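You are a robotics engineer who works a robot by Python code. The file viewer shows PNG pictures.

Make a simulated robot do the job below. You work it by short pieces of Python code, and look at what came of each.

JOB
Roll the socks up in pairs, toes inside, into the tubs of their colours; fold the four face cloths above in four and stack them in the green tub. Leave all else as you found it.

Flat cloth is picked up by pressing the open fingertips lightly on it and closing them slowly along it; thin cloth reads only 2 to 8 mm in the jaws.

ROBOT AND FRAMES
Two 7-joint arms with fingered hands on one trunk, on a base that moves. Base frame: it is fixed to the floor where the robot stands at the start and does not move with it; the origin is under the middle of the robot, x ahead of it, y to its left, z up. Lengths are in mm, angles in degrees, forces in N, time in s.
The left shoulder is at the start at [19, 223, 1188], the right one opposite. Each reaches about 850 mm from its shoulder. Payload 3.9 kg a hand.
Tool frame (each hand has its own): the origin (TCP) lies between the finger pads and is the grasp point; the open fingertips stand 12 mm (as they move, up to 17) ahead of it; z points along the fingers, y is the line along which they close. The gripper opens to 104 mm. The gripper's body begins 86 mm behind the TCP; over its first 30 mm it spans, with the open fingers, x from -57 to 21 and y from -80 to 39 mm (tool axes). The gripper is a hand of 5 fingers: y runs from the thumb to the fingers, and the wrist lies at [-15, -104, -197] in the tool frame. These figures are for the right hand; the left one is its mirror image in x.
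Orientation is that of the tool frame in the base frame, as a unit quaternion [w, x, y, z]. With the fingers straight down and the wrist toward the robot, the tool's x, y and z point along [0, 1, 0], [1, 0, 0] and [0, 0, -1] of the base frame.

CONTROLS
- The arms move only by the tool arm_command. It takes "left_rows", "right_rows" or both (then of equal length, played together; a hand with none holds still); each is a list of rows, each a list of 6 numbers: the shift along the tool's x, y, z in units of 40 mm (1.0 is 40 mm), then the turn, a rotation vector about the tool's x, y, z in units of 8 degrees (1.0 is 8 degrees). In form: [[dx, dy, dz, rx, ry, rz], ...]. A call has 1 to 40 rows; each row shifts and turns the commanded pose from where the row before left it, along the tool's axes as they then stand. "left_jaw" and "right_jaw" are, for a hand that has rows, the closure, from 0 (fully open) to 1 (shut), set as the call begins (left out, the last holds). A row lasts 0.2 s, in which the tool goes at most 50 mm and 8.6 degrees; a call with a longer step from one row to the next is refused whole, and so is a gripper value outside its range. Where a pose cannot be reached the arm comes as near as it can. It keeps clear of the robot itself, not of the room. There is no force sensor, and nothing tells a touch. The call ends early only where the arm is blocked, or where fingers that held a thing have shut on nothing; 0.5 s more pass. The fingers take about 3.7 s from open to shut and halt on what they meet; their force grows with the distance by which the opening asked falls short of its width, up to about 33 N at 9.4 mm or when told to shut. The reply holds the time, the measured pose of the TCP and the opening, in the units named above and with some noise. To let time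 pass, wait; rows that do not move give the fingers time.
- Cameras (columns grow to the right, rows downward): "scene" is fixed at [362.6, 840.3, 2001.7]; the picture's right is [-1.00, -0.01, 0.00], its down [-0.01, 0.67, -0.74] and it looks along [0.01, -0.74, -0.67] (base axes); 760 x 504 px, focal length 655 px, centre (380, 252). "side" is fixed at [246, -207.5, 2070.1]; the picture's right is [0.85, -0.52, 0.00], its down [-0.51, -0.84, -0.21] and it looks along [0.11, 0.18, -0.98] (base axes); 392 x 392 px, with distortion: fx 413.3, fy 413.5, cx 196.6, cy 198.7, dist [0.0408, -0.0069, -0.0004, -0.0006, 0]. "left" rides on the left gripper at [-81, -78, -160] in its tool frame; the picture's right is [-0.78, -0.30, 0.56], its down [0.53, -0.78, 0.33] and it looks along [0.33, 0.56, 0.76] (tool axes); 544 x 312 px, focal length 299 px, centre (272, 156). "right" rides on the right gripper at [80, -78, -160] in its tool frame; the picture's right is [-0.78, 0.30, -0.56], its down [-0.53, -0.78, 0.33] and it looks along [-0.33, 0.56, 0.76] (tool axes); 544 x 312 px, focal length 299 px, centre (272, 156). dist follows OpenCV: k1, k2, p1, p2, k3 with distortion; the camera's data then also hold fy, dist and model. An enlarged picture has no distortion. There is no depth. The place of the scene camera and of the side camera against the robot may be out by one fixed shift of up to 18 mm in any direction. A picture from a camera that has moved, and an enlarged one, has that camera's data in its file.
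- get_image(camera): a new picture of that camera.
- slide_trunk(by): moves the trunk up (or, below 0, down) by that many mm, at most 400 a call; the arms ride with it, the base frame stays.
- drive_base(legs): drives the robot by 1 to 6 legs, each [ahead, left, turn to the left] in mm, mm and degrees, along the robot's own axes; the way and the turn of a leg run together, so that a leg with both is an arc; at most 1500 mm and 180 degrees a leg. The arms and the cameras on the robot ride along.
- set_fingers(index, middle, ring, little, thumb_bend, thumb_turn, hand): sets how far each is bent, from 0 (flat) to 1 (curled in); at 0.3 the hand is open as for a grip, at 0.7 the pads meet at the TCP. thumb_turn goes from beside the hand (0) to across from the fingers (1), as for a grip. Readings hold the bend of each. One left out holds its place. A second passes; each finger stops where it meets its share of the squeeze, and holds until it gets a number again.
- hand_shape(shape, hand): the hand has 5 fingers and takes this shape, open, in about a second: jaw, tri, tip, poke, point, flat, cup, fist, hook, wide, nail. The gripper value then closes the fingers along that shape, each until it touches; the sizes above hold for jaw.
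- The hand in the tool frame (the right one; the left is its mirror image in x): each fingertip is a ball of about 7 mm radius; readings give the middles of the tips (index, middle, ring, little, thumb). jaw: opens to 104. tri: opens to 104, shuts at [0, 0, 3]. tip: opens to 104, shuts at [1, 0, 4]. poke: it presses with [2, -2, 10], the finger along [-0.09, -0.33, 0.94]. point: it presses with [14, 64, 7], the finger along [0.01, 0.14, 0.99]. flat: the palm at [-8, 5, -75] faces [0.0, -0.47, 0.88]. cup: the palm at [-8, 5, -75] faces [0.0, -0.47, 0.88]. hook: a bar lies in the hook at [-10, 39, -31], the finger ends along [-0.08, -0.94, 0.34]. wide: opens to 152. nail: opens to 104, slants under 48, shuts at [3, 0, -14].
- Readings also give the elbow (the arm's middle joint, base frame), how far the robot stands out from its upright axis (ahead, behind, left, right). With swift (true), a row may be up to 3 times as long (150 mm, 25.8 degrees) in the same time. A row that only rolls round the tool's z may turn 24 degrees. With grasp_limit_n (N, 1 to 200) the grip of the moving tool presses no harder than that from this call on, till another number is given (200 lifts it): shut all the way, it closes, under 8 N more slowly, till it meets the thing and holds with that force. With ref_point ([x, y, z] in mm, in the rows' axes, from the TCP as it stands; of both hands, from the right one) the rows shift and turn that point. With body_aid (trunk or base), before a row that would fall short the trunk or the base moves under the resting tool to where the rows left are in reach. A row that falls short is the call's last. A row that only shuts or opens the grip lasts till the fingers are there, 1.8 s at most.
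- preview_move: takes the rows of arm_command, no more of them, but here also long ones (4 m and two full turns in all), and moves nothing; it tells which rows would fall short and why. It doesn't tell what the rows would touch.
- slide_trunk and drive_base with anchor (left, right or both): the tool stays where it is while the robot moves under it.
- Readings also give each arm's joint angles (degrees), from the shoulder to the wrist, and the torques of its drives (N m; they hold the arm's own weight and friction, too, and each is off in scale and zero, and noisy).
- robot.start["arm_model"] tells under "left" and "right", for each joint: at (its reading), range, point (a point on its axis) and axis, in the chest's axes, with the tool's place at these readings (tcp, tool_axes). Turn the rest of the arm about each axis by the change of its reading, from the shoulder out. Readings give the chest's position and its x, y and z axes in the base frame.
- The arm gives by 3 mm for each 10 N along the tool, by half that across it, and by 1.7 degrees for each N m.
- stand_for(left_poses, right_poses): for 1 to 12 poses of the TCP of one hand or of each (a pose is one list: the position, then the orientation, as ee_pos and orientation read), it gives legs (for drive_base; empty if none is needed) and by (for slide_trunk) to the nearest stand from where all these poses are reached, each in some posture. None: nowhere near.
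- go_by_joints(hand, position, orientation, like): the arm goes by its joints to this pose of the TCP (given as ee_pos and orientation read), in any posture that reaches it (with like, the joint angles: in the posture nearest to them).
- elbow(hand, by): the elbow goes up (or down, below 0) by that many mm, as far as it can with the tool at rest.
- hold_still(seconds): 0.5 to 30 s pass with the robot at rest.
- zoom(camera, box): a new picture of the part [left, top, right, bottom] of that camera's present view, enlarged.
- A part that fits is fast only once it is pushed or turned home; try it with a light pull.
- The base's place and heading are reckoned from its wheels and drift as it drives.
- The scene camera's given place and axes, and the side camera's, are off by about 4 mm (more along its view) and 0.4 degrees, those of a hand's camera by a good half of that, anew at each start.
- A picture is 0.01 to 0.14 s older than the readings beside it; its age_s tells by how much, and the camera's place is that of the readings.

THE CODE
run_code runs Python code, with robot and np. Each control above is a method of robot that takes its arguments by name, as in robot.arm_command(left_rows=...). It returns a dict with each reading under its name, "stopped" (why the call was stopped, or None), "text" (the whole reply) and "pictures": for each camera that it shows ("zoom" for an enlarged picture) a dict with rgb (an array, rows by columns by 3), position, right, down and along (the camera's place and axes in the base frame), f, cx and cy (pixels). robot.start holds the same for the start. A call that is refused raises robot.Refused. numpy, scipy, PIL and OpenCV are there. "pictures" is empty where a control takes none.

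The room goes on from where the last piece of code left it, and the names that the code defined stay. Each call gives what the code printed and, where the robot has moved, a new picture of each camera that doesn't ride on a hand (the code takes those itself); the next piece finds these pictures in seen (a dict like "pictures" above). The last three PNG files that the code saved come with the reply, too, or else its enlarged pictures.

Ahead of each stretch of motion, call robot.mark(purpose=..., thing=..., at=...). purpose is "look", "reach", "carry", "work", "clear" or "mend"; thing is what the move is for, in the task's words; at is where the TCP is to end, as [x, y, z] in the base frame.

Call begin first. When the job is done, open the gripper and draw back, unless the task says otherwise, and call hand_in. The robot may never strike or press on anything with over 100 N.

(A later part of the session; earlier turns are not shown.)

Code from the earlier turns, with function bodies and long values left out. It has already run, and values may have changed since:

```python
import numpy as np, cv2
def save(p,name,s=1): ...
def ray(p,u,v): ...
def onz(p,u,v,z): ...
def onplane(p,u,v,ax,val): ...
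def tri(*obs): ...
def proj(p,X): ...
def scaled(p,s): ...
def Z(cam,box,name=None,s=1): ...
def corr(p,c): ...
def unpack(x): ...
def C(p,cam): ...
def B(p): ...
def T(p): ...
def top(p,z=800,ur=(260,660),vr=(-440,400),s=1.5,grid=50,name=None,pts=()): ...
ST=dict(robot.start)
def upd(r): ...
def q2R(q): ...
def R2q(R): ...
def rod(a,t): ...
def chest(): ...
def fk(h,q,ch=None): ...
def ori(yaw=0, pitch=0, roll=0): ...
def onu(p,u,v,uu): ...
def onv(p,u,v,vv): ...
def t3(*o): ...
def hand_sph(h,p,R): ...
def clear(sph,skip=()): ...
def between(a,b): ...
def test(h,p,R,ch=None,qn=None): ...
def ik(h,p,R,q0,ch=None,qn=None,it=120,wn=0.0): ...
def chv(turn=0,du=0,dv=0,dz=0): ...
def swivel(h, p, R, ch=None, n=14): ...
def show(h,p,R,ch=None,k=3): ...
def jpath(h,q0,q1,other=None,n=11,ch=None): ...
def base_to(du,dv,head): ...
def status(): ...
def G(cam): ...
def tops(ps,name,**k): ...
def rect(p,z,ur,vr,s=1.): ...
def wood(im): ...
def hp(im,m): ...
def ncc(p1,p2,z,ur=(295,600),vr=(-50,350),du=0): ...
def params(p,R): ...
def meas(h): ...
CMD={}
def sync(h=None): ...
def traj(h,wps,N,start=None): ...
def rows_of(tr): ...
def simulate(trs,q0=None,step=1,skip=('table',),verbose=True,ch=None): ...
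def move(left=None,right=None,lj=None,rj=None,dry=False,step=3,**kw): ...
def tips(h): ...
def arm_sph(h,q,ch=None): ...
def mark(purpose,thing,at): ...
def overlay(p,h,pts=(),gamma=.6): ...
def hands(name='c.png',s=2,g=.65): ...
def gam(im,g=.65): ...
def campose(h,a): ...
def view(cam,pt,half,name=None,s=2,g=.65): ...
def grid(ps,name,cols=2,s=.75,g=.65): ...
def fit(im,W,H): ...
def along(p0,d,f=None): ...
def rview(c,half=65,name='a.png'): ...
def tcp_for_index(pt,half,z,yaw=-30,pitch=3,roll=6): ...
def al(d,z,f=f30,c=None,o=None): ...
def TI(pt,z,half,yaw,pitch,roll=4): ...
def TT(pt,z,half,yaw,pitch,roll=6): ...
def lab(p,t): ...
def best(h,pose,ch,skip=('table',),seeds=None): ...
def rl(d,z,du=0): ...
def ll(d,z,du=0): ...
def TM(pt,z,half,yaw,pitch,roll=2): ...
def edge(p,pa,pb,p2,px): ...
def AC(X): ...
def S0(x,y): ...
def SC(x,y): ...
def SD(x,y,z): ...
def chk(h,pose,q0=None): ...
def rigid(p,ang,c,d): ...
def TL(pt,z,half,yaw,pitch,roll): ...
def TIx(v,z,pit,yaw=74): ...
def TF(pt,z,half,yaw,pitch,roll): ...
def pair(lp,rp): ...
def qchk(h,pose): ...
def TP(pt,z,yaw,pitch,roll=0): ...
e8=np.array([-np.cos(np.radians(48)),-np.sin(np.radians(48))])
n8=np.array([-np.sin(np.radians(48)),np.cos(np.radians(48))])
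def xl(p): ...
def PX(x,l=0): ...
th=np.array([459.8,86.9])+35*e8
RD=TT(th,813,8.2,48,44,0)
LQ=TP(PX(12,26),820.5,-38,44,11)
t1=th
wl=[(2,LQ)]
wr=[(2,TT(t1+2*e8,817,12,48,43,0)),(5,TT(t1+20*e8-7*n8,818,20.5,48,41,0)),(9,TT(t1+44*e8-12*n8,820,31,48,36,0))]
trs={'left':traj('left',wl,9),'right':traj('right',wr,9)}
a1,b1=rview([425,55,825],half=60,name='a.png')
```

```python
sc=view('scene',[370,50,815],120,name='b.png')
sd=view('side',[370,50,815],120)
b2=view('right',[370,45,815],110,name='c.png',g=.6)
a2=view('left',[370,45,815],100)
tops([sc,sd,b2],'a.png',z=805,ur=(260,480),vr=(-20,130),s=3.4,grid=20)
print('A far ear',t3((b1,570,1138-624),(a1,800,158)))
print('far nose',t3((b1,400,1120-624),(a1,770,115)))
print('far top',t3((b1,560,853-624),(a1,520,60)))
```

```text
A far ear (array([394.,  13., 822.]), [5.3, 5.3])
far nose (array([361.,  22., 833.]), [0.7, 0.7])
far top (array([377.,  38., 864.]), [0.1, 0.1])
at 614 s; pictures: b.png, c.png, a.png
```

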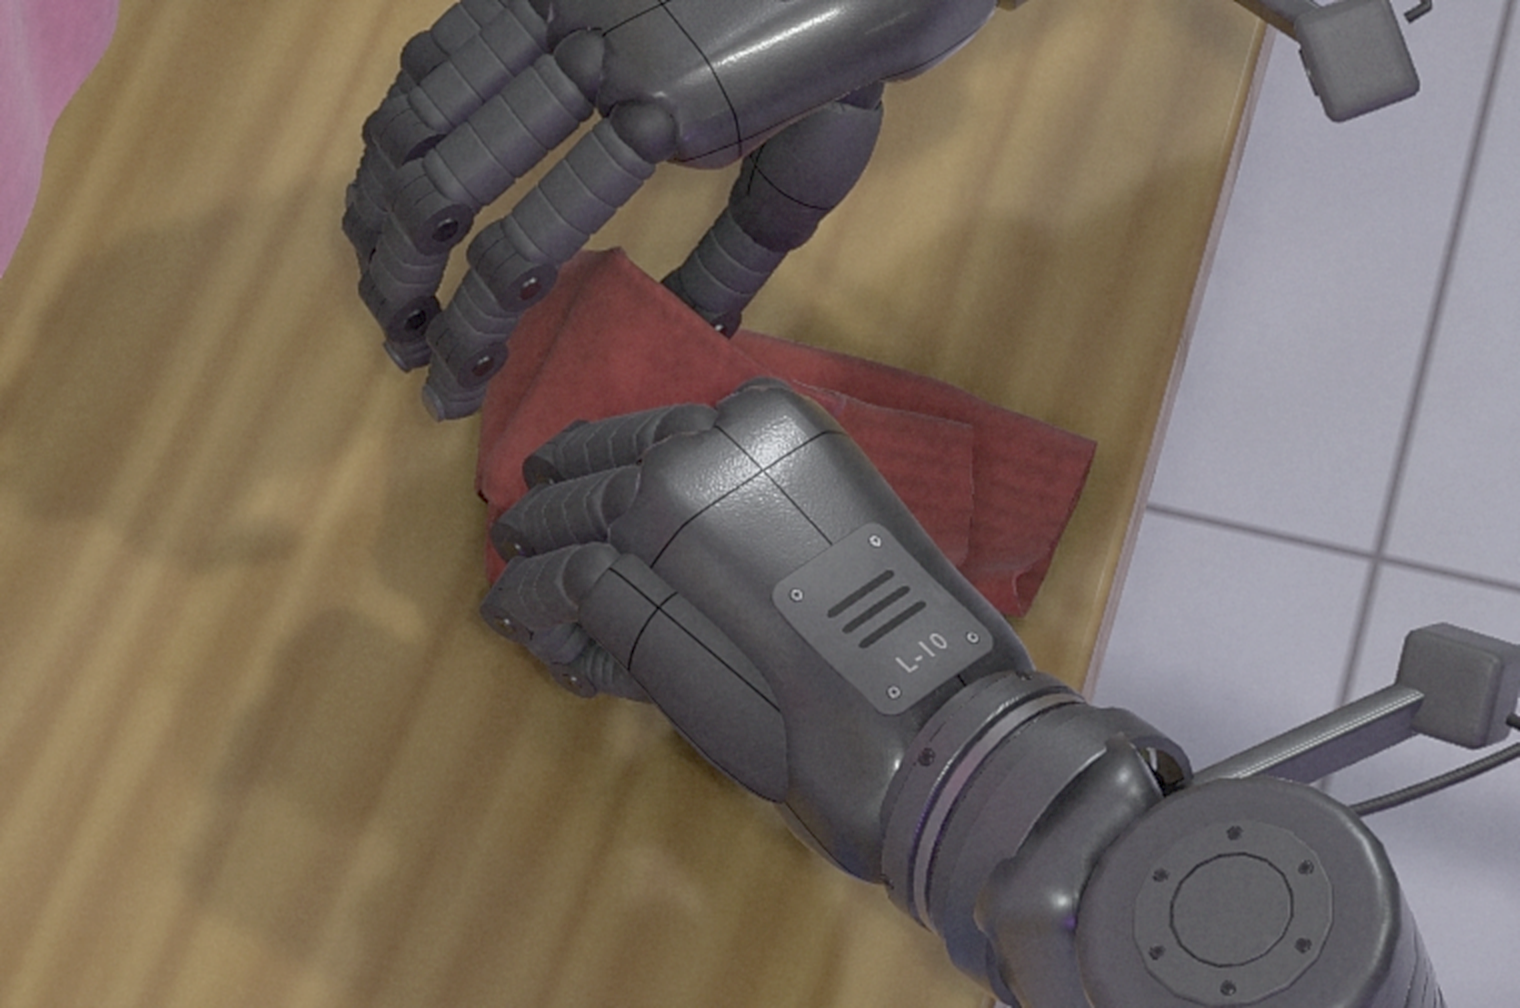

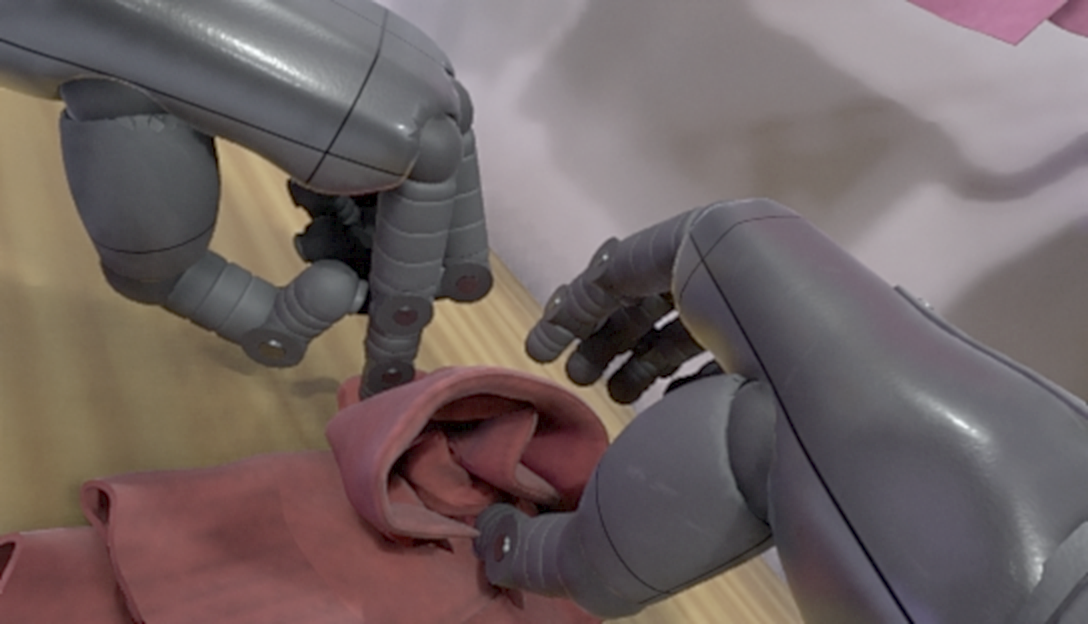

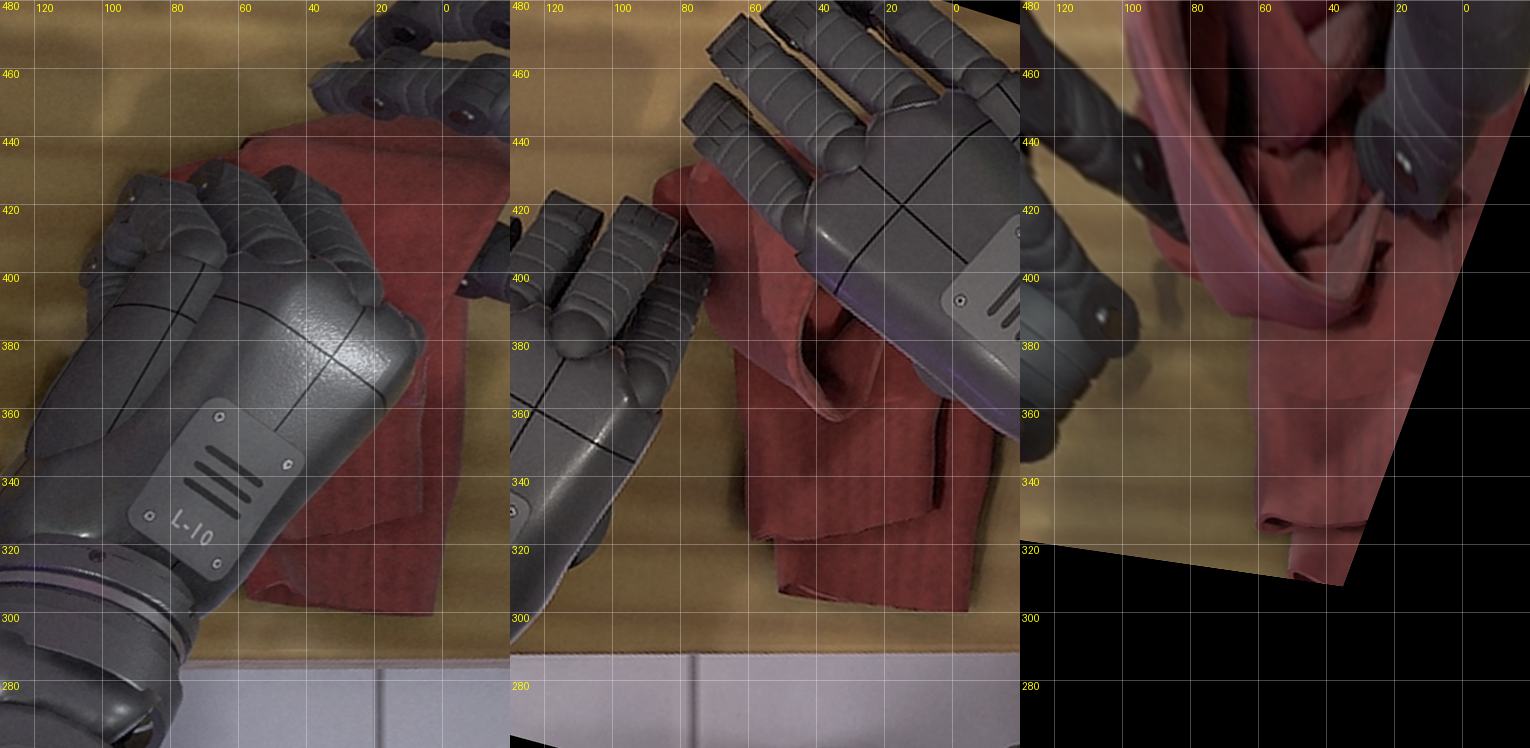

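```python
print('near nose',t3((a1,600,447),(b1,305,968-624)))
print('back near',T(onz(sc,480,495,806)).round(),'back far',T(onz(sc,500,330,815)).round(),T(onz(sc,500,330,825)).round())
print('apex',t3((sc,617,250),(b1,560,853-624)))
for z in (815,825,835): print(T(onz(b1,790,985-624,z)).round())
def qchk2(h,wps,N=12):
    trs={h:traj(h,wps,N)};q=simulate(trs,verbose=False)[h];s=arm_sph(h,q,None);return q,s
sl=arm_sph('left',np.array(ST['left_joint angles']),None)
for y in (0,10,20):
  for pt in (-15,-25):
    for rl in (0,8):
      q,s=qchk2('right',[(12,[405,28,822,y,pt,rl])]);print(y,pt,rl,q.round().astype(int),clear(s,('table',))[:2],between(sl,s))
```

```text
near nose (array([387.,  68., 809.]), [3.1, 3.1])
back near [439.  58. 806.] back far [446.  16. 815.] [444.  24. 825.]
apex (array([402.,  38., 864.]), [15.5, 15.5])
[530.  41. 815.]
[505.  35. 825.]
[481.  29. 835.]
0 -15 0 [  32   19  -39  106   20 -100   42] [(69, 'shelf', 'wrist'), (77, 'lowcloth', 'heel')] (16, 'fm', 'kn')
0 -15 8 [ 31  24 -38 108  28 -93  47] [(60, 'shelf', 'wrist'), (75, 'tubs', 'wrist')] (22, 'fm', 'kn')
0 -25 0 [  38   19  -41   98   31 -104   43] [(39, 'shelf', 'wrist'), (51, 'lowcloth', 'flange')] (20, 'fm', 'thb')
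0 -25 8 [ 38  24 -41 100  38 -97  48] [(26, 'shelf', 'wrist'), (43, 'tubs', 'wrist')] (27, 'fm', 'thb')
10 -15 0 [ 36  24 -45 106  29 -94  38] [(62, 'shelf', 'wrist'), (75, 'lowcloth', 'heel')] (10, 'fm', 'kn')
10 -15 8 [ 36  29 -44 106  37 -87  42] [(51, 'shelf', 'wrist'), (66, 'tubs', 'wrist')] (18, 'fm', 'kn')
10 -25 0 [ 42  23 -48  98  38 -99  38] [(36, 'shelf', 'wrist'), (49, 'lowcloth', 'flange')] (18, 'fm', 'kn')
10 -25 8 [ 42  27 -48  98  46 -92  42] [(20, 'shelf', 'wrist'), (37, 'tubs', 'wrist')] (24, 'fm', 'kn')
20 -15 0 [ 41  29 -51 106  37 -88  33] [(55, 'shelf', 'wrist'), (69, 'tubs', 'wrist')] (5, 'fm', 'kn')
20 -15 8 [ 42  33 -51 104  46 -81  35] [(42, 'shelf', 'wrist'), (57, 'tubs', 'wrist')] (13, 'fm', 'kn')
20 -25 0 [ 47  26 -54  97  45 -94  32] [(33, 'shelf', 'wrist'), (47, 'lowcloth', 'flange')] (12, 'fm', 'kn')
20 -25 8 [ 48  30 -55  96  53 -88  35] [(14, 'shelf', 'wrist'), (32, 'tubs', 'wrist')] (18, 'fm', 'kn')
at 614 s; pictures: none, as the robot has not moved
```

```python
wr=[(2,TT([414,-1],823,36,46,33,0)),(5,TT([388,-14],850,44,33,18,0)),(9,TT([356,14],860,50,15,-4,0)),(12,TT([357,33],843,50,4,-17,0)),(13,TT([357,33],841,50,4,-18,0))]
trs=move(right=wr,dry=True,step=2)
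for i,p in enumerate(trs['right']):
    R=T(ori(*p[3:]).T).T;half=min(50,31+2.8*i)
    print(i,[ (np.array(p[:3])+R@np.array(x)).round() for x in([0,-half,3.2],[6,half-1,3.5],[-11,half-1,4])])
```

```text
max step 12.6 7.6
 0 r [ 32  52 -61 107  44  -7   8] e0 [(102, 'lowcloth', 'kn'), (138, 'shelf', 'heel')] | (18, 'fm', 'fm')
 2 r [ 31  54 -58 109  44 -11   9] e0 [(100, 'lowcloth', 'kn'), (128, 'shelf', 'heel')] | (29, 'fm', 'fm')
 4 r [ 25  50 -45 117  34 -35  19] e0 [(87, 'lowcloth', 'kn'), (104, 'shelf', 'heel')] | (41, 'fm', 'fm')
 6 r [ 29  43 -44 121  29 -60  29] e0 [(83, 'lowcloth', 'kn'), (89, 'shelf', 'heel')] | (40, 'fm', 'fm')
 8 r [ 34  35 -46 119  27 -80  37] e0 [(85, 'lowcloth', 'kn'), (85, 'shelf', 'heel')] | (30, 'fm', 'fm')
10 r [ 38  28 -47 113  29 -93  43] e0 [(76, 'lowcloth', 'heel'), (76, 'shelf', 'wrist')] | (23, 'fm', 'kn')
12 r [ 40  24 -47 105  30 -98  46] e0 [(61, 'shelf', 'wrist'), (67, 'lowcloth', 'heel')] | (15, 'fm', 'kn')
13 r [ 40  23 -47 104  31 -98  46] e0 [(59, 'shelf', 'wrist'), (66, 'lowcloth', 'heel')] | (14, 'fm', 'kn')
every row is in reach
right fingertips at the last pose, as now bent (base frame): [[428.0, -71.0, 815.0], [425.0, -88.0, 814.0], [424.0, -104.0, 818.0], [426.0, -121.0, 829.0], [369.0, -65.0, 835.0]]
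0 [array([416.,  20., 820.]), array([445.,  61., 856.]), array([457.,  50., 855.])]
1 [array([415.,  11., 820.]), array([448.,  55., 858.]), array([460.,  44., 858.])]
2 [array([414.,  -1., 823.]), array([452.,  46., 862.]), array([464.,  35., 861.])]
3 [array([408.,  -8., 830.]), array([453.,  43., 868.]), array([465.,  30., 868.])]
4 [array([398., -13., 842.]), array([454.,  39., 875.]), array([465.,  25., 875.])]
5 [array([387., -15., 850.]), array([455.,  37., 877.]), array([464.,  22., 876.])]
6 [array([377., -11., 853.]), array([455.,  38., 873.]), array([463.,  23., 872.])]
7 [array([366.,  -4., 856.]), array([454.,  41., 867.]), array([461.,  26., 867.])]
8 [array([359.,   5., 858.]), array([451.,  44., 860.]), array([456.,  28., 859.])]
9 [array([356.,  14., 860.]), array([450.,  45., 853.]), array([454.,  29., 852.])]
10 [array([356.,  22., 857.]), array([451.,  46., 841.]), array([454.,  29., 840.])]
11 [array([356.,  30., 849.]), array([451.,  46., 825.]), array([453.,  29., 824.])]
12 [array([357.,  33., 843.]), array([451.,  46., 814.]), array([452.,  29., 813.])]
13 [array([357.,  33., 841.]), array([450.,  46., 810.]), array([451.,  29., 810.])]
at 614 s; pictures: scene, side
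```

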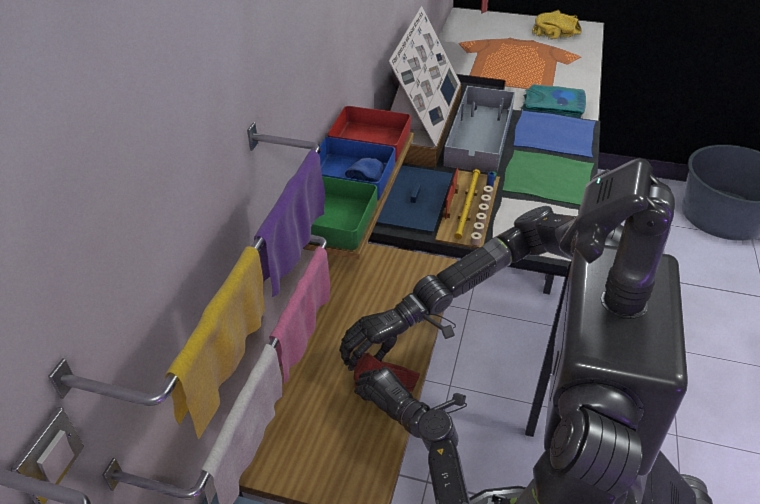

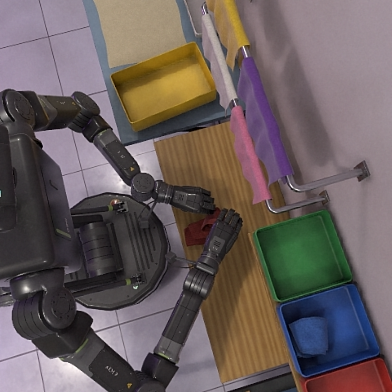

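```python
wr=[(2,TT([414,-1],823,36,46,33,0)),(5,TT([386,-16],851,44,33,18,0)),(9,TT([350,10],866,52,15,-4,0)),(13,TT([351,32],847,52,4,-17,0))]
mark('reach','red socks: regrip the roll',wr[-1][1])
r=move(right=wr,rj=0.135)
print(tips('right'),tips('left')[0]);status()
a1,b1=rview([405,40,828],half=70,name='a.png')
sc=view('scene',[405,40,830],90,name='b.png')
```

```text
right at [ 4.013e+02  3.630e+01  8.338e+02  4.000e+00 -1.680e+01  2.000e-01] off [-0.3  0.7 -1.1  0.   0.2  0.2] gap 91.9 elb [ 185. -212.  958.]
[[448.9  46.5 815.4]
 [450.5  28.9 815.5]
 [453.6  13.  818.7]
 [457.5  -2.7 834.1]
 [350.5  32.9 846.1]] [406.6  77.8 816.9]
left tcp [405.4  79.9 819. ] gap 0.0 q [ 22  23 -67 105 -47 -39  69] elb [100. 469. 899.] [(-3, 'table', 'thm'), (33, 'ltable', 'fore'), (43, 'tray', 'fore')]
right tcp [401.3  36.3 833.8] gap 91.9 q [ 40  25 -49 106  31 -98  48] elb [ 185. -212.  958.] [(45, 'table', 'fm'), (65, 'shelf', 'wrist'), (69, 'lowcloth', 'heel')]
t 617.6 base [-31.3 136.6] -15.6 chest z 1188.1 stopped None
at 618 s; pictures: scene, side, a.png, b.png
```

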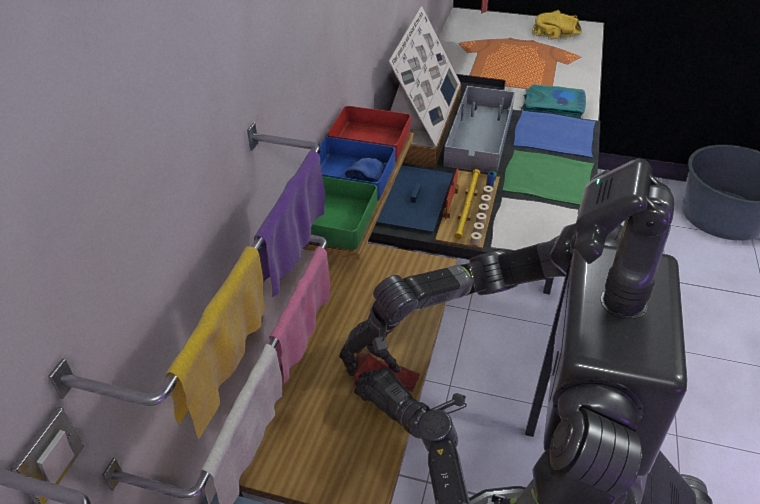

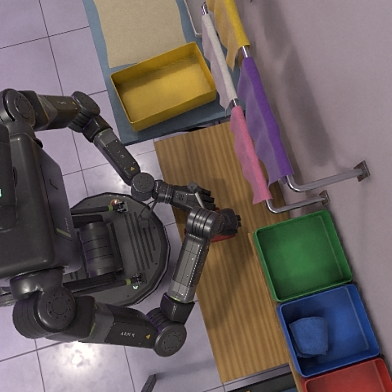

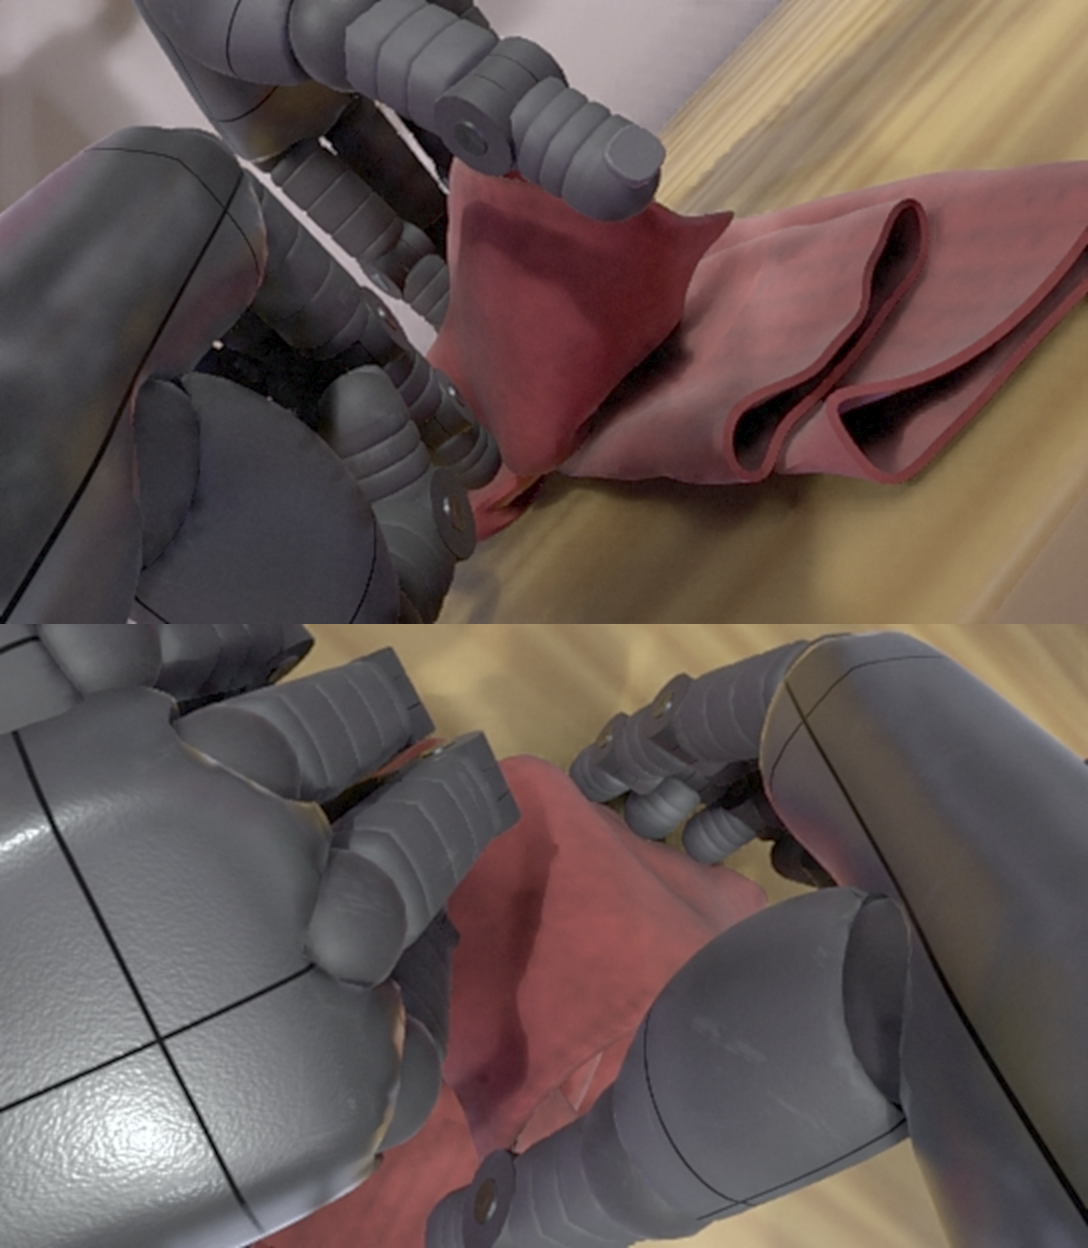

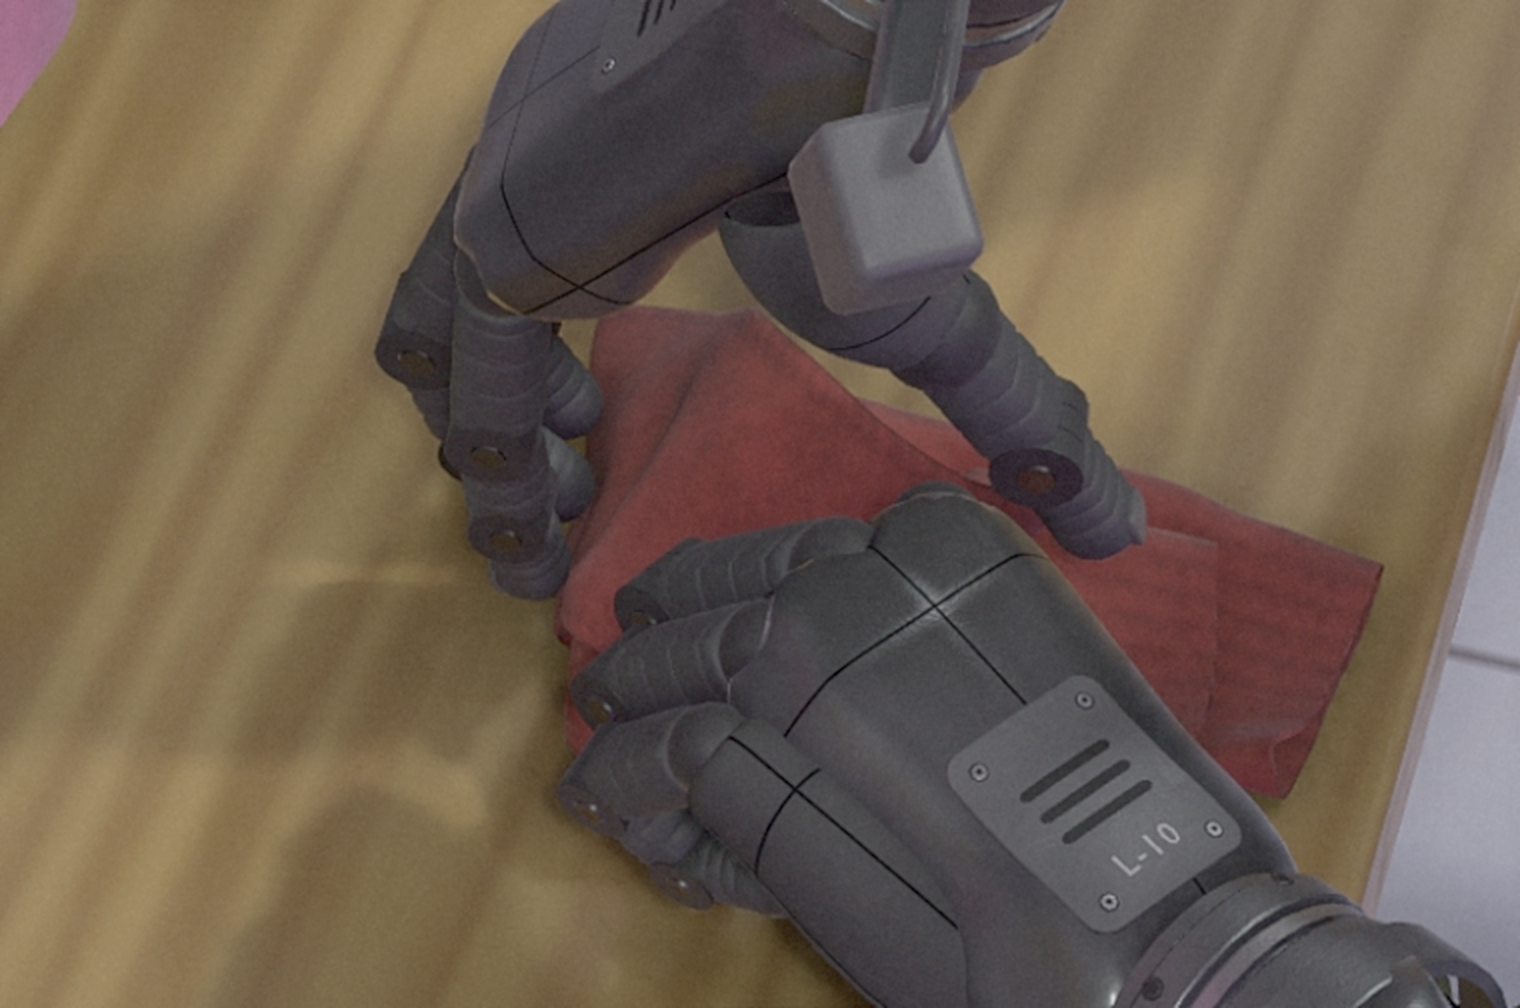

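```python
print('apex',t3((sc,752,312),(a1,452,165)))
print('far ear',t3((sc,990,485),(a1,733,213)))
for v in (20,30,40,50): print(v,'mid',np.round(onv(a1,685,310,v)),'ear',np.round(onv(a1,733,213,v)))
b2=view('right',[385,40,825],45,name='a.png',g=.6)
a2=view('left',[375,40,822],40,name='b.png',g=.55)
```

```text
apex (array([411.,  28., 867.]), [2.0, 2.0])
far ear (array([369.,  12., 820.]), [3.3, 3.3])
20 mid [394.  20. 808.] ear [348.  20. 828.]
30 mid [368.  30. 817.] ear [329.  30. 834.]
40 mid [342.  40. 826.] ear [309.  40. 840.]
50 mid [316.  50. 834.] ear [290.  50. 846.]
at 618 s; pictures: a.png, b.png
```

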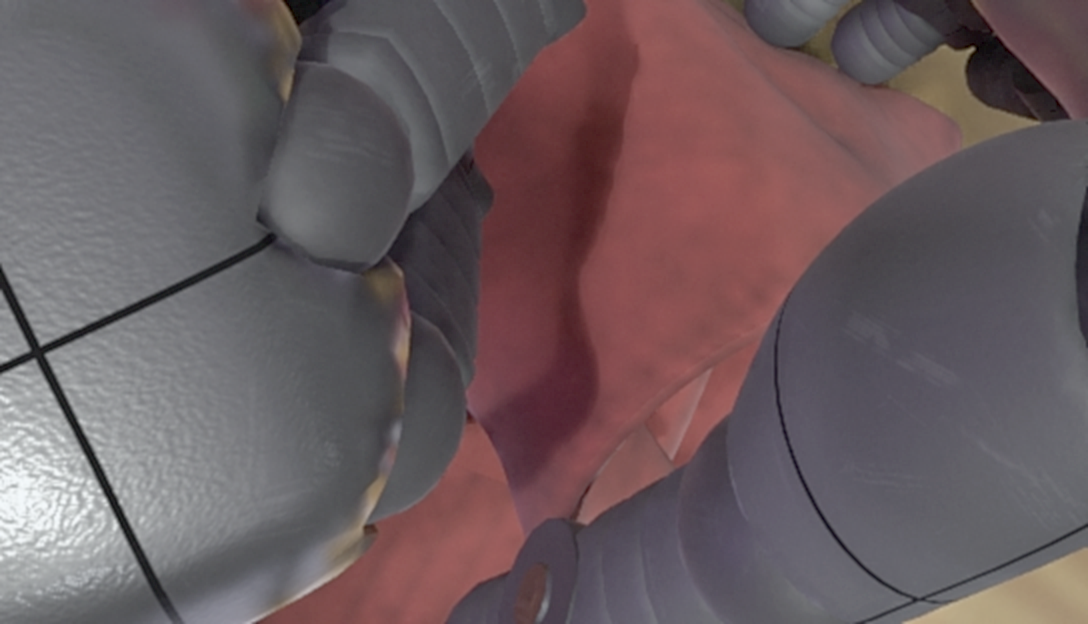

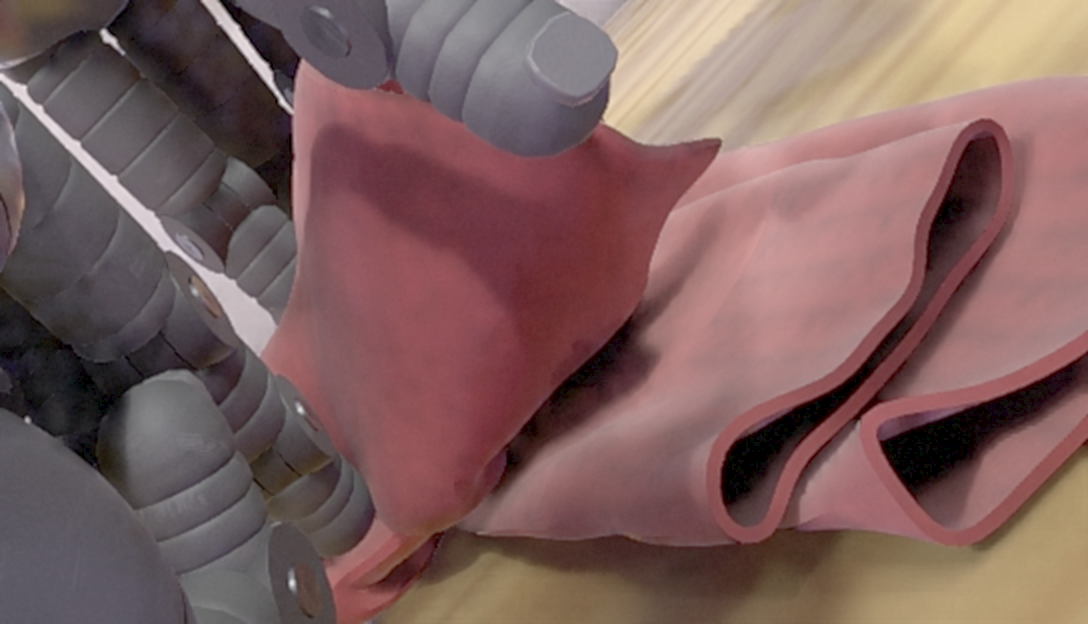

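```python
def TF(tu,tz,fu,fz,v,yaw=2,roll=0):
    # thumb and finger centres in the plane at lateral v -> TCP pose
    d=np.array([np.cos(np.radians(yaw)),np.sin(np.radians(yaw))]);span=np.hypot(fu-tu,fz-tz)
    return TT(np.array([0,v])+np.array([tu,0])+0*d,tz,span/2,yaw,np.degrees(np.arctan2(fz-tz,fu-tu)),roll)
wr=[(3,TF(363,830,451,819.5,35)),(6,TF(378,821.5,449,821.5,36)),(10,TF(398,819,446,827,37)),(13,TF(408,818,438,829,37)),(15,TF(409,817.5,433.5,826,37))]
LV2=[372,185,872,-42,32,9]
wl=[(5,list(CMD['left'])),(8,TP([400,88],836,-38,44,11)),(11,[380,130,858,-39,40,10]),(15,LV2)]
trs=move(left=wl,right=wr,dry=True,step=2)
```

```text
max step 18.8 4.5
 0 l [ 21  22 -67 105 -48 -39  69] e0 [(33, 'ltable', 'fore'), (45, 'tray', 'fore')] | r [ 40  25 -49 106  32 -98  48] e0 [(63, 'shelf', 'wrist'), (69, 'lowcloth', 'heel')] | (12, 'fm', 'kn')
 2 l [ 21  22 -67 105 -48 -39  69] e0 [(33, 'ltable', 'fore'), (45, 'tray', 'fore')] | r [ 38  26 -50 110  25 -94  51] e0 [(82, 'lowcloth', 'heel'), (83, 'shelf', 'wrist')] | (10, 'fm', 'kn')
 4 l [ 21  22 -67 105 -48 -39  69] e0 [(33, 'ltable', 'fore'), (45, 'tray', 'fore')] | r [ 35  28 -52 113  18 -90  53] e0 [(95, 'lowcloth', 'heel'), (103, 'shelf', 'wrist')] | (7, 'fm', 'kn')
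 6 l [ 21  23 -67 106 -48 -40  69] e0 [(34, 'ltable', 'fore'), (45, 'tray', 'fore')] | r [ 34  29 -53 114  14 -87  55] e0 [(102, 'lowcloth', 'heel'), (115, 'shelf', 'wrist')] | (7, 'fm', 'kn')
 8 l [ 21  26 -67 110 -46 -41  67] e0 [(42, 'ltable', 'fore'), (46, 'tray', 'fore')] | r [ 33  29 -54 115   9 -84  56] e0 [(108, 'lowcloth', 'heel'), (124, 'shelf', 'flange')] | (17, 'fm', 'palm')
10 l [ 23  31 -68 117 -38 -44  63] e0 [(40, 'tray', 'fore'), (56, 'ltable', 'fore')] | r [ 31  30 -55 116   3 -81  58] e0 [(116, 'lowcloth', 'kn'), (133, 'shelf', 'heel')] | (27, 'fm', 'palm')
12 l [ 26  38 -68 123 -27 -45  60] e0 [(38, 'tray', 'fore'), (77, 'ltable', 'fore')] | r [ 27  32 -57 118  -9 -75  63] e0 [(121, 'lowcloth', 'kn'), (150, 'shelf', 'heel')] | (25, 'palm', 'cam')
14 l [ 31  46 -69 128 -15 -44  56] e0 [(47, 'tray', 'fore'), (104, 'ltable', 'fore')] | r [ 26  32 -57 118 -12 -74  64] e0 [(123, 'lowcloth', 'kn'), (154, 'shelf', 'heel')] | (49, 'kn', 'cam')
15 l [ 33  47 -70 128 -13 -44  56] e0 [(51, 'tray', 'fore'), (106, 'lowcloth', 'lit')] | r [ 26  32 -57 118 -11 -74  64] e0 [(124, 'lowcloth', 'kn'), (154, 'shelf', 'heel')] | (53, 'kn', 'cam')
every row is in reach
left fingertips at the last pose, as now bent (base frame): [[408.0, 78.0, 869.0], [394.0, 106.0, 910.0], [402.0, 120.0, 917.0], [408.0, 131.0, 923.0], [385.0, 94.0, 904.0]]
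right fingertips at the last pose, as now bent (base frame): [[465.0, -80.0, 837.0], [461.0, -97.0, 837.0], [457.0, -112.0, 841.0], [446.0, -126.0, 855.0], [367.0, -63.0, 803.0]]
at 618 s; pictures: scene, side
```

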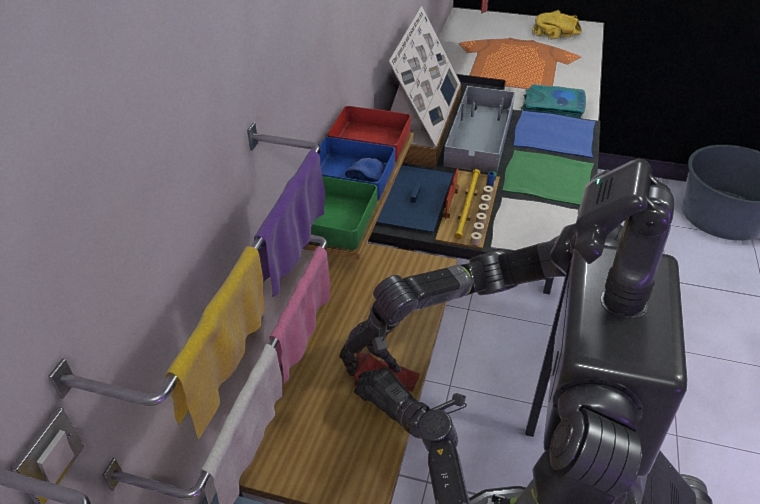

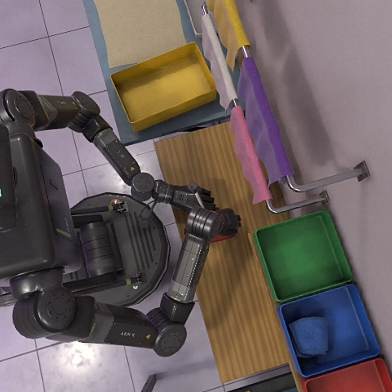

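```python
wr=[(3,TF(363,830,451,819.5,35)),(6,TF(378,821.5,449,820,36)),(10,TF(398,819,447,821,37))]
wl=[(5,list(CMD['left'])),(7,TP([400,88],834,-38,44,11)),(10,[380,130,858,-39,40,10]),(13,LV2)]
mark('work','red socks: tuck the toes in',wr[-1][1])
r=move(left=wl,right=wr,rj=0.663)
print(tips('right'))
a1,b1=rview([415,45,828],half=60,name='a.png')
sc=view('scene',[405,40,830],80,name='b.png')
```

```text
left at [372.2 185.1 871.9 -42.   32.    9.2] off [ 0.2  0.1 -0.1  0.   0.   0.2] gap 0.0 elb [114. 587. 989.]
right at [4.213e+02 3.860e+01 8.221e+02 2.000e+00 2.400e+00 1.000e-01] off [-1.   0.8 -1.1 -0.   0.1  0.1] gap 9.6 elb [ 152. -229.  942.]
[[432.2  44.7 818.7]
 [433.7  28.3 818.4]
 [428.1  11.5 821.6]
 [430.3  -3.4 834.5]
 [407.2  39.9 818.4]]
at 622 s; pictures: scene, side, a.png, b.png
```

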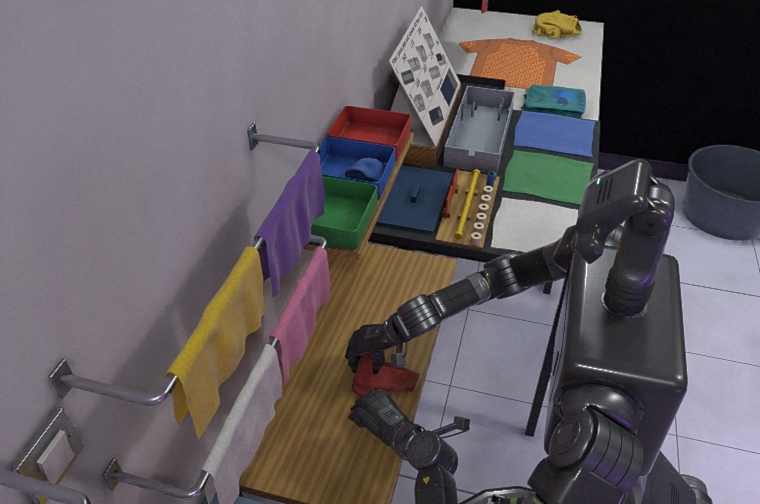

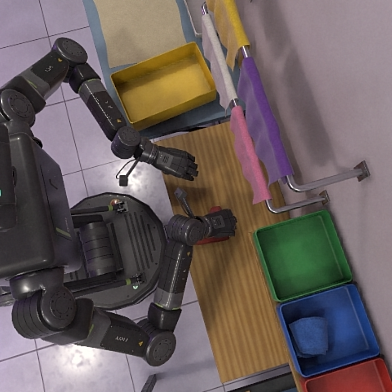

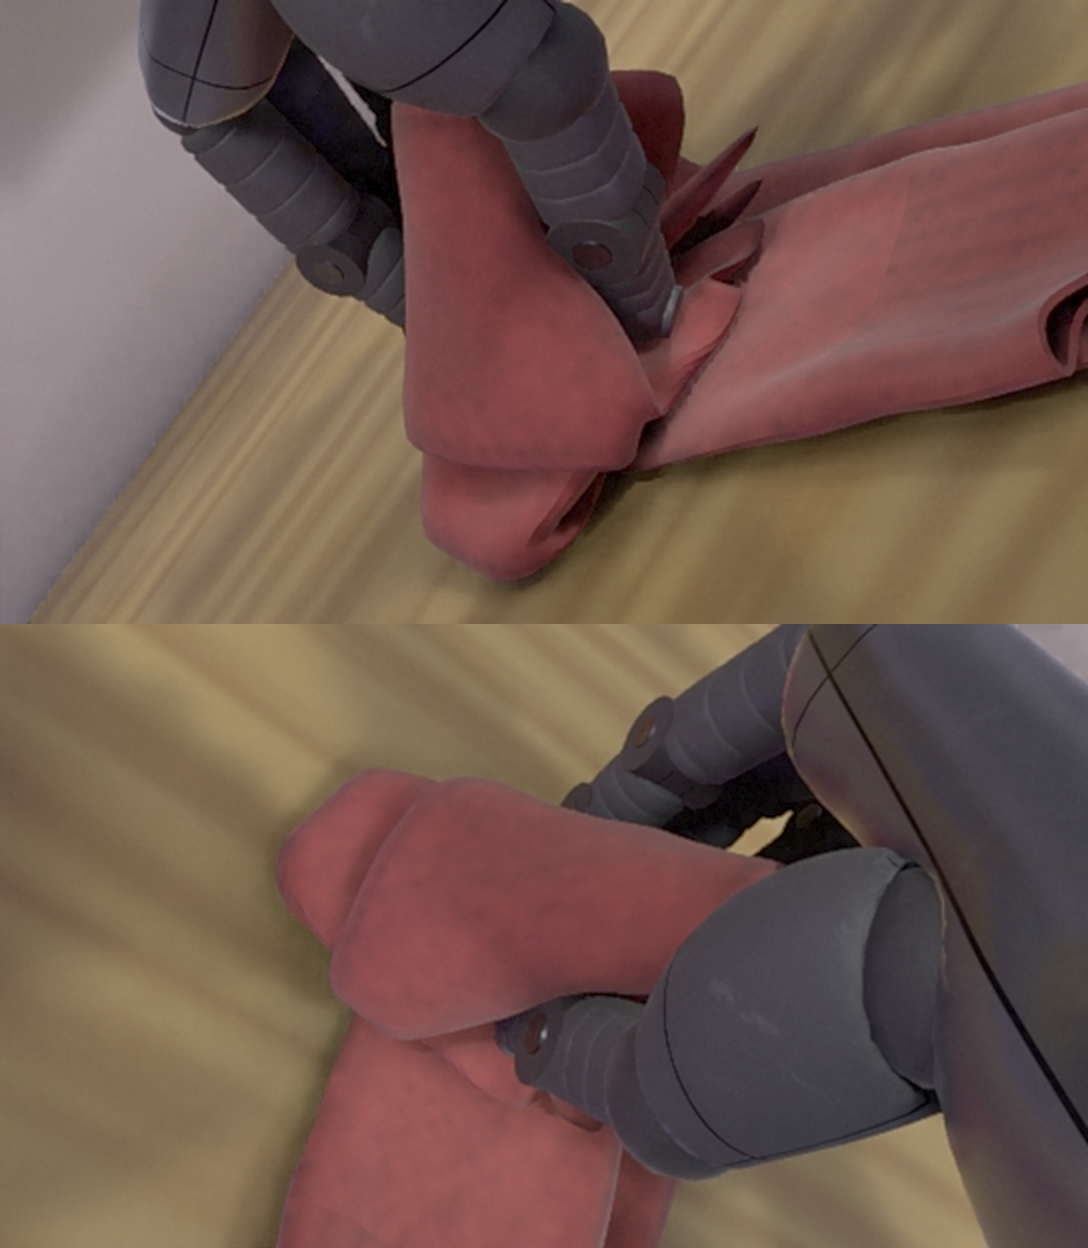

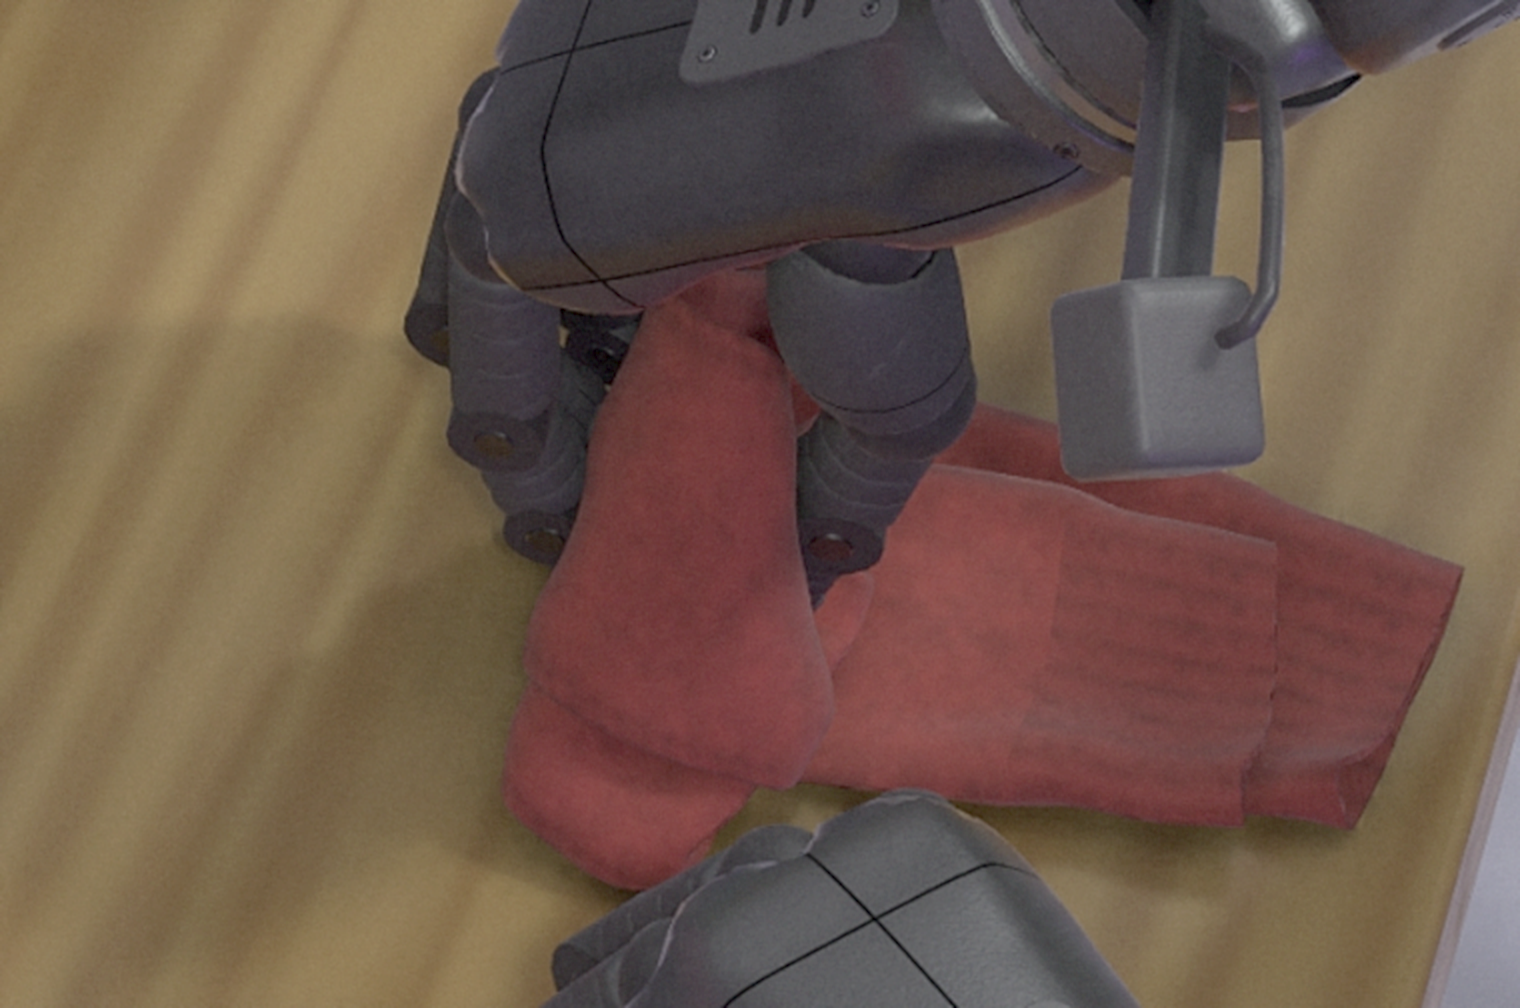

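```python
for nm,p in dict(Bfar=(1275,545),Bnear=(1243,825),Afar=(1463,568),Anear=(1353,828)).items(): print(nm,T(onz(sc,*p,805)).round())
qr,sr=qchk2('right',[(8,[425,38,835,2,44,0])],8);print(qr.round(),clear(sr,('table',))[:2])
qr2,sr2=qchk2('right',[(8,[425,38,835,2,35,0])],8)
for pu in (335,350):
 for ly in (-90,-105,-120):
  for lpit in (30,40):
    for lr in (-10,5):
      q,s=qchk2('left',[(10,TP([pu,48],810,ly,lpit,lr))],10);print(pu,ly,lpit,lr,q.round().astype(int),clear(s,('table',))[:2],between(s,sr),between(s,sr2))
```

```text
Bfar [329.   7. 805.]
Bnear [321.  61. 805.]
Afar [299.   3. 805.]
Anear [304.  57. 805.]
[ 15.  32. -60. 114. -51. -61.  83.] [(124, 'lowcloth', 'lit'), (157, 'rtable', 'elb')]
335 -90 30 -10 [  82   19 -127   85   23   29   55] [(77, 'tray', 'fore'), (95, 'lowcloth', 'fore')] (-16, 'fm', 'thb') (-20, 'fm', 'thb')
335 -90 30 5 [  72   29 -113   98   16    8   42] [(58, 'tray', 'fore'), (108, 'ltable', 'fore')] (-12, 'fm', 'thb') (-12, 'fm', 'thb')
335 -90 40 -10 [  68   25 -111   80    6   36   59] [(28, 'tray', 'fore'), (74, 'ltable', 'fore')] (-16, 'fm', 'thb') (-24, 'fm', 'thb')
335 -90 40 5 [ 57  32 -98  93  -2  18  50] [(9, 'tray', 'fore'), (62, 'ltable', 'fore')] (-13, 'fm', 'thb') (-14, 'fm', 'thb')
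335 -105 30 -10 [  84   10 -133   71   17   49   60] [(58, 'lowcloth', 'fore'), (101, 'tray', 'fore')] (-15, 'fm', 'thb') (-18, 'fm', 'thb')
335 -105 30 5 [  81   20 -125   86   15   29   46] [(80, 'tray', 'fore'), (94, 'lowcloth', 'fore')] (-11, 'fm', 'thb') (-10, 'fm', 'thb')
335 -105 40 -10 [  72   15 -118   64    5   56   62] [(56, 'tray', 'fore'), (82, 'lowcloth', 'fore')] (-16, 'fm', 'thb') (-23, 'fm', 'thb')
335 -105 40 5 [  67   25 -109   80    0   38   52] [(31, 'tray', 'fore'), (78, 'ltable', 'fore')] (-12, 'fm', 'thb') (-13, 'fm', 'thb')
335 -120 30 -10 [  82    1 -135   54   11   68   62] [(33, 'lowcloth', 'fore'), (111, 'wall', 'wrist')] (-14, 'fm', 'thb') (-15, 'fm', 'thb')
335 -120 30 5 [  84   12 -130   72   10   48   49] [(57, 'lowcloth', 'fore'), (103, 'tray', 'fore')] (-17, 'kn', 'kn') (-11, 'fm', 'thb')
335 -120 40 -10 [  72    3 -122   43    2   79   63] [(59, 'lowcloth', 'fore'), (91, 'tray', 'fore')] (-16, 'fm', 'thb') (-22, 'fm', 'thb')
335 -120 40 5 [  71   15 -115   64   -1   58   53] [(57, 'tray', 'fore'), (80, 'lowcloth', 'fore')] (-10, 'fm', 'thb') (-13, 'fm', 'thb')
350 -90 30 -10 [  82   18 -128   82   23   32   56] [(79, 'tray', 'fore'), (83, 'lowcloth', 'fore')] (-9, 'fm', 'thb') (-15, 'fm', 'thb')
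350 -90 30 5 [  74   27 -114   94   17   11   43] [(61, 'tray', 'fore'), (110, 'ltable', 'fore')] (-15, 'fm', 'thb') (-20, 'fm', 'thb')
350 -90 40 -10 [  68   23 -111   77    7   39   60] [(31, 'tray', 'fore'), (75, 'ltable', 'fore')] (-9, 'fm', 'thb') (-18, 'fm', 'thb')
350 -90 40 5 [ 58  31 -98  90  -1  20  51] [(11, 'tray', 'fore'), (64, 'ltable', 'fore')] (-16, 'fm', 'thb') (-27, 'fm', 'thb')
350 -105 30 -10 [  84    9 -133   67   17   52   61] [(48, 'lowcloth', 'fore'), (103, 'tray', 'fore')] (-12, 'fm', 'thb') (-18, 'fm', 'thb')
350 -105 30 5 [  82   19 -125   82   15   31   47] [(82, 'lowcloth', 'fore'), (82, 'tray', 'fore')] (-17, 'fm', 'thb') (-22, 'fm', 'thb')
350 -105 40 -10 [  72   13 -118   60    5   60   62] [(58, 'tray', 'fore'), (74, 'lowcloth', 'fore')] (-10, 'fm', 'thb') (-19, 'fm', 'thb')
350 -105 40 5 [  68   23 -109   76    1   40   52] [(33, 'tray', 'fore'), (79, 'ltable', 'fore')] (-15, 'fm', 'thb') (-25, 'fm', 'thb')
350 -120 30 -10 [  81   -1 -135   48   11   72   63] [(26, 'lowcloth', 'fore'), (96, 'wall', 'wrist')] (-14, 'fm', 'thb') (-22, 'fm', 'thb')
350 -120 30 5 [  83   10 -130   68   10   52   50] [(47, 'lowcloth', 'fore'), (104, 'tray', 'fore')] (-18, 'fm', 'thb') (-22, 'fm', 'thb')
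350 -120 40 -10 [  70    0 -122   35    3   84   63] [(55, 'lowcloth', 'fore'), (87, 'wall', 'wrist')] (-11, 'fm', 'thb') (-21, 'fm', 'thb')
350 -120 40 5 [  71   14 -114   60    0   61   53] [(60, 'tray', 'fore'), (71, 'lowcloth', 'fore')] (-15, 'fm', 'thb') (-22, 'fm', 'thb')
at 622 s; pictures: none, as the robot has not moved
```

```python
th=[408,39.3]
wr=[(1,TT(th,816,14.5,2,5,0)),(4,TT(th,814.5,23,2,20,0)),(7,TT(th,814.5,23.5,2,36,0))]
simulate({'right':traj('right',wr,7)},step=7)
mark('mend','red socks: gather the core smaller',wr[-1][1])
r=move(right=wr,rj=0.68)
print(tips('right'))
a1,b1=rview([415,45,828],half=60,name='a.png')
sc=view('scene',[405,40,830],80,name='b.png')
```

```text
0 r [ 33  28 -53 113  11 -84  55] e0 [(101, 'lowcloth', 'heel'), (116, 'shelf', 'wrist')] | (43, 'kn', 'cam')
 7 r [ 19  32 -59 116 -37 -64  75] e0 [(124, 'lowcloth', 'lit'), (160, 'rtable', 'elb')] | (72, 'palm', 'cam')
right at [423.6  40.6 831.8   2.1  36.3  -0. ] off [-1.5  0.7  0.9  0.1  0.3 -0. ] gap 32.9 elb [  78. -248.  916.]
[[ 4.454e+02  4.710e+01  8.422e+02]
 [ 4.448e+02  3.000e+01  8.418e+02]
 [ 4.434e+02  1.390e+01  8.464e+02]
 [ 4.399e+02 -8.000e-01  8.576e+02]
 [ 4.050e+02  3.980e+01  8.144e+02]]
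at 624 s; pictures: scene, side, a.png, b.png
```

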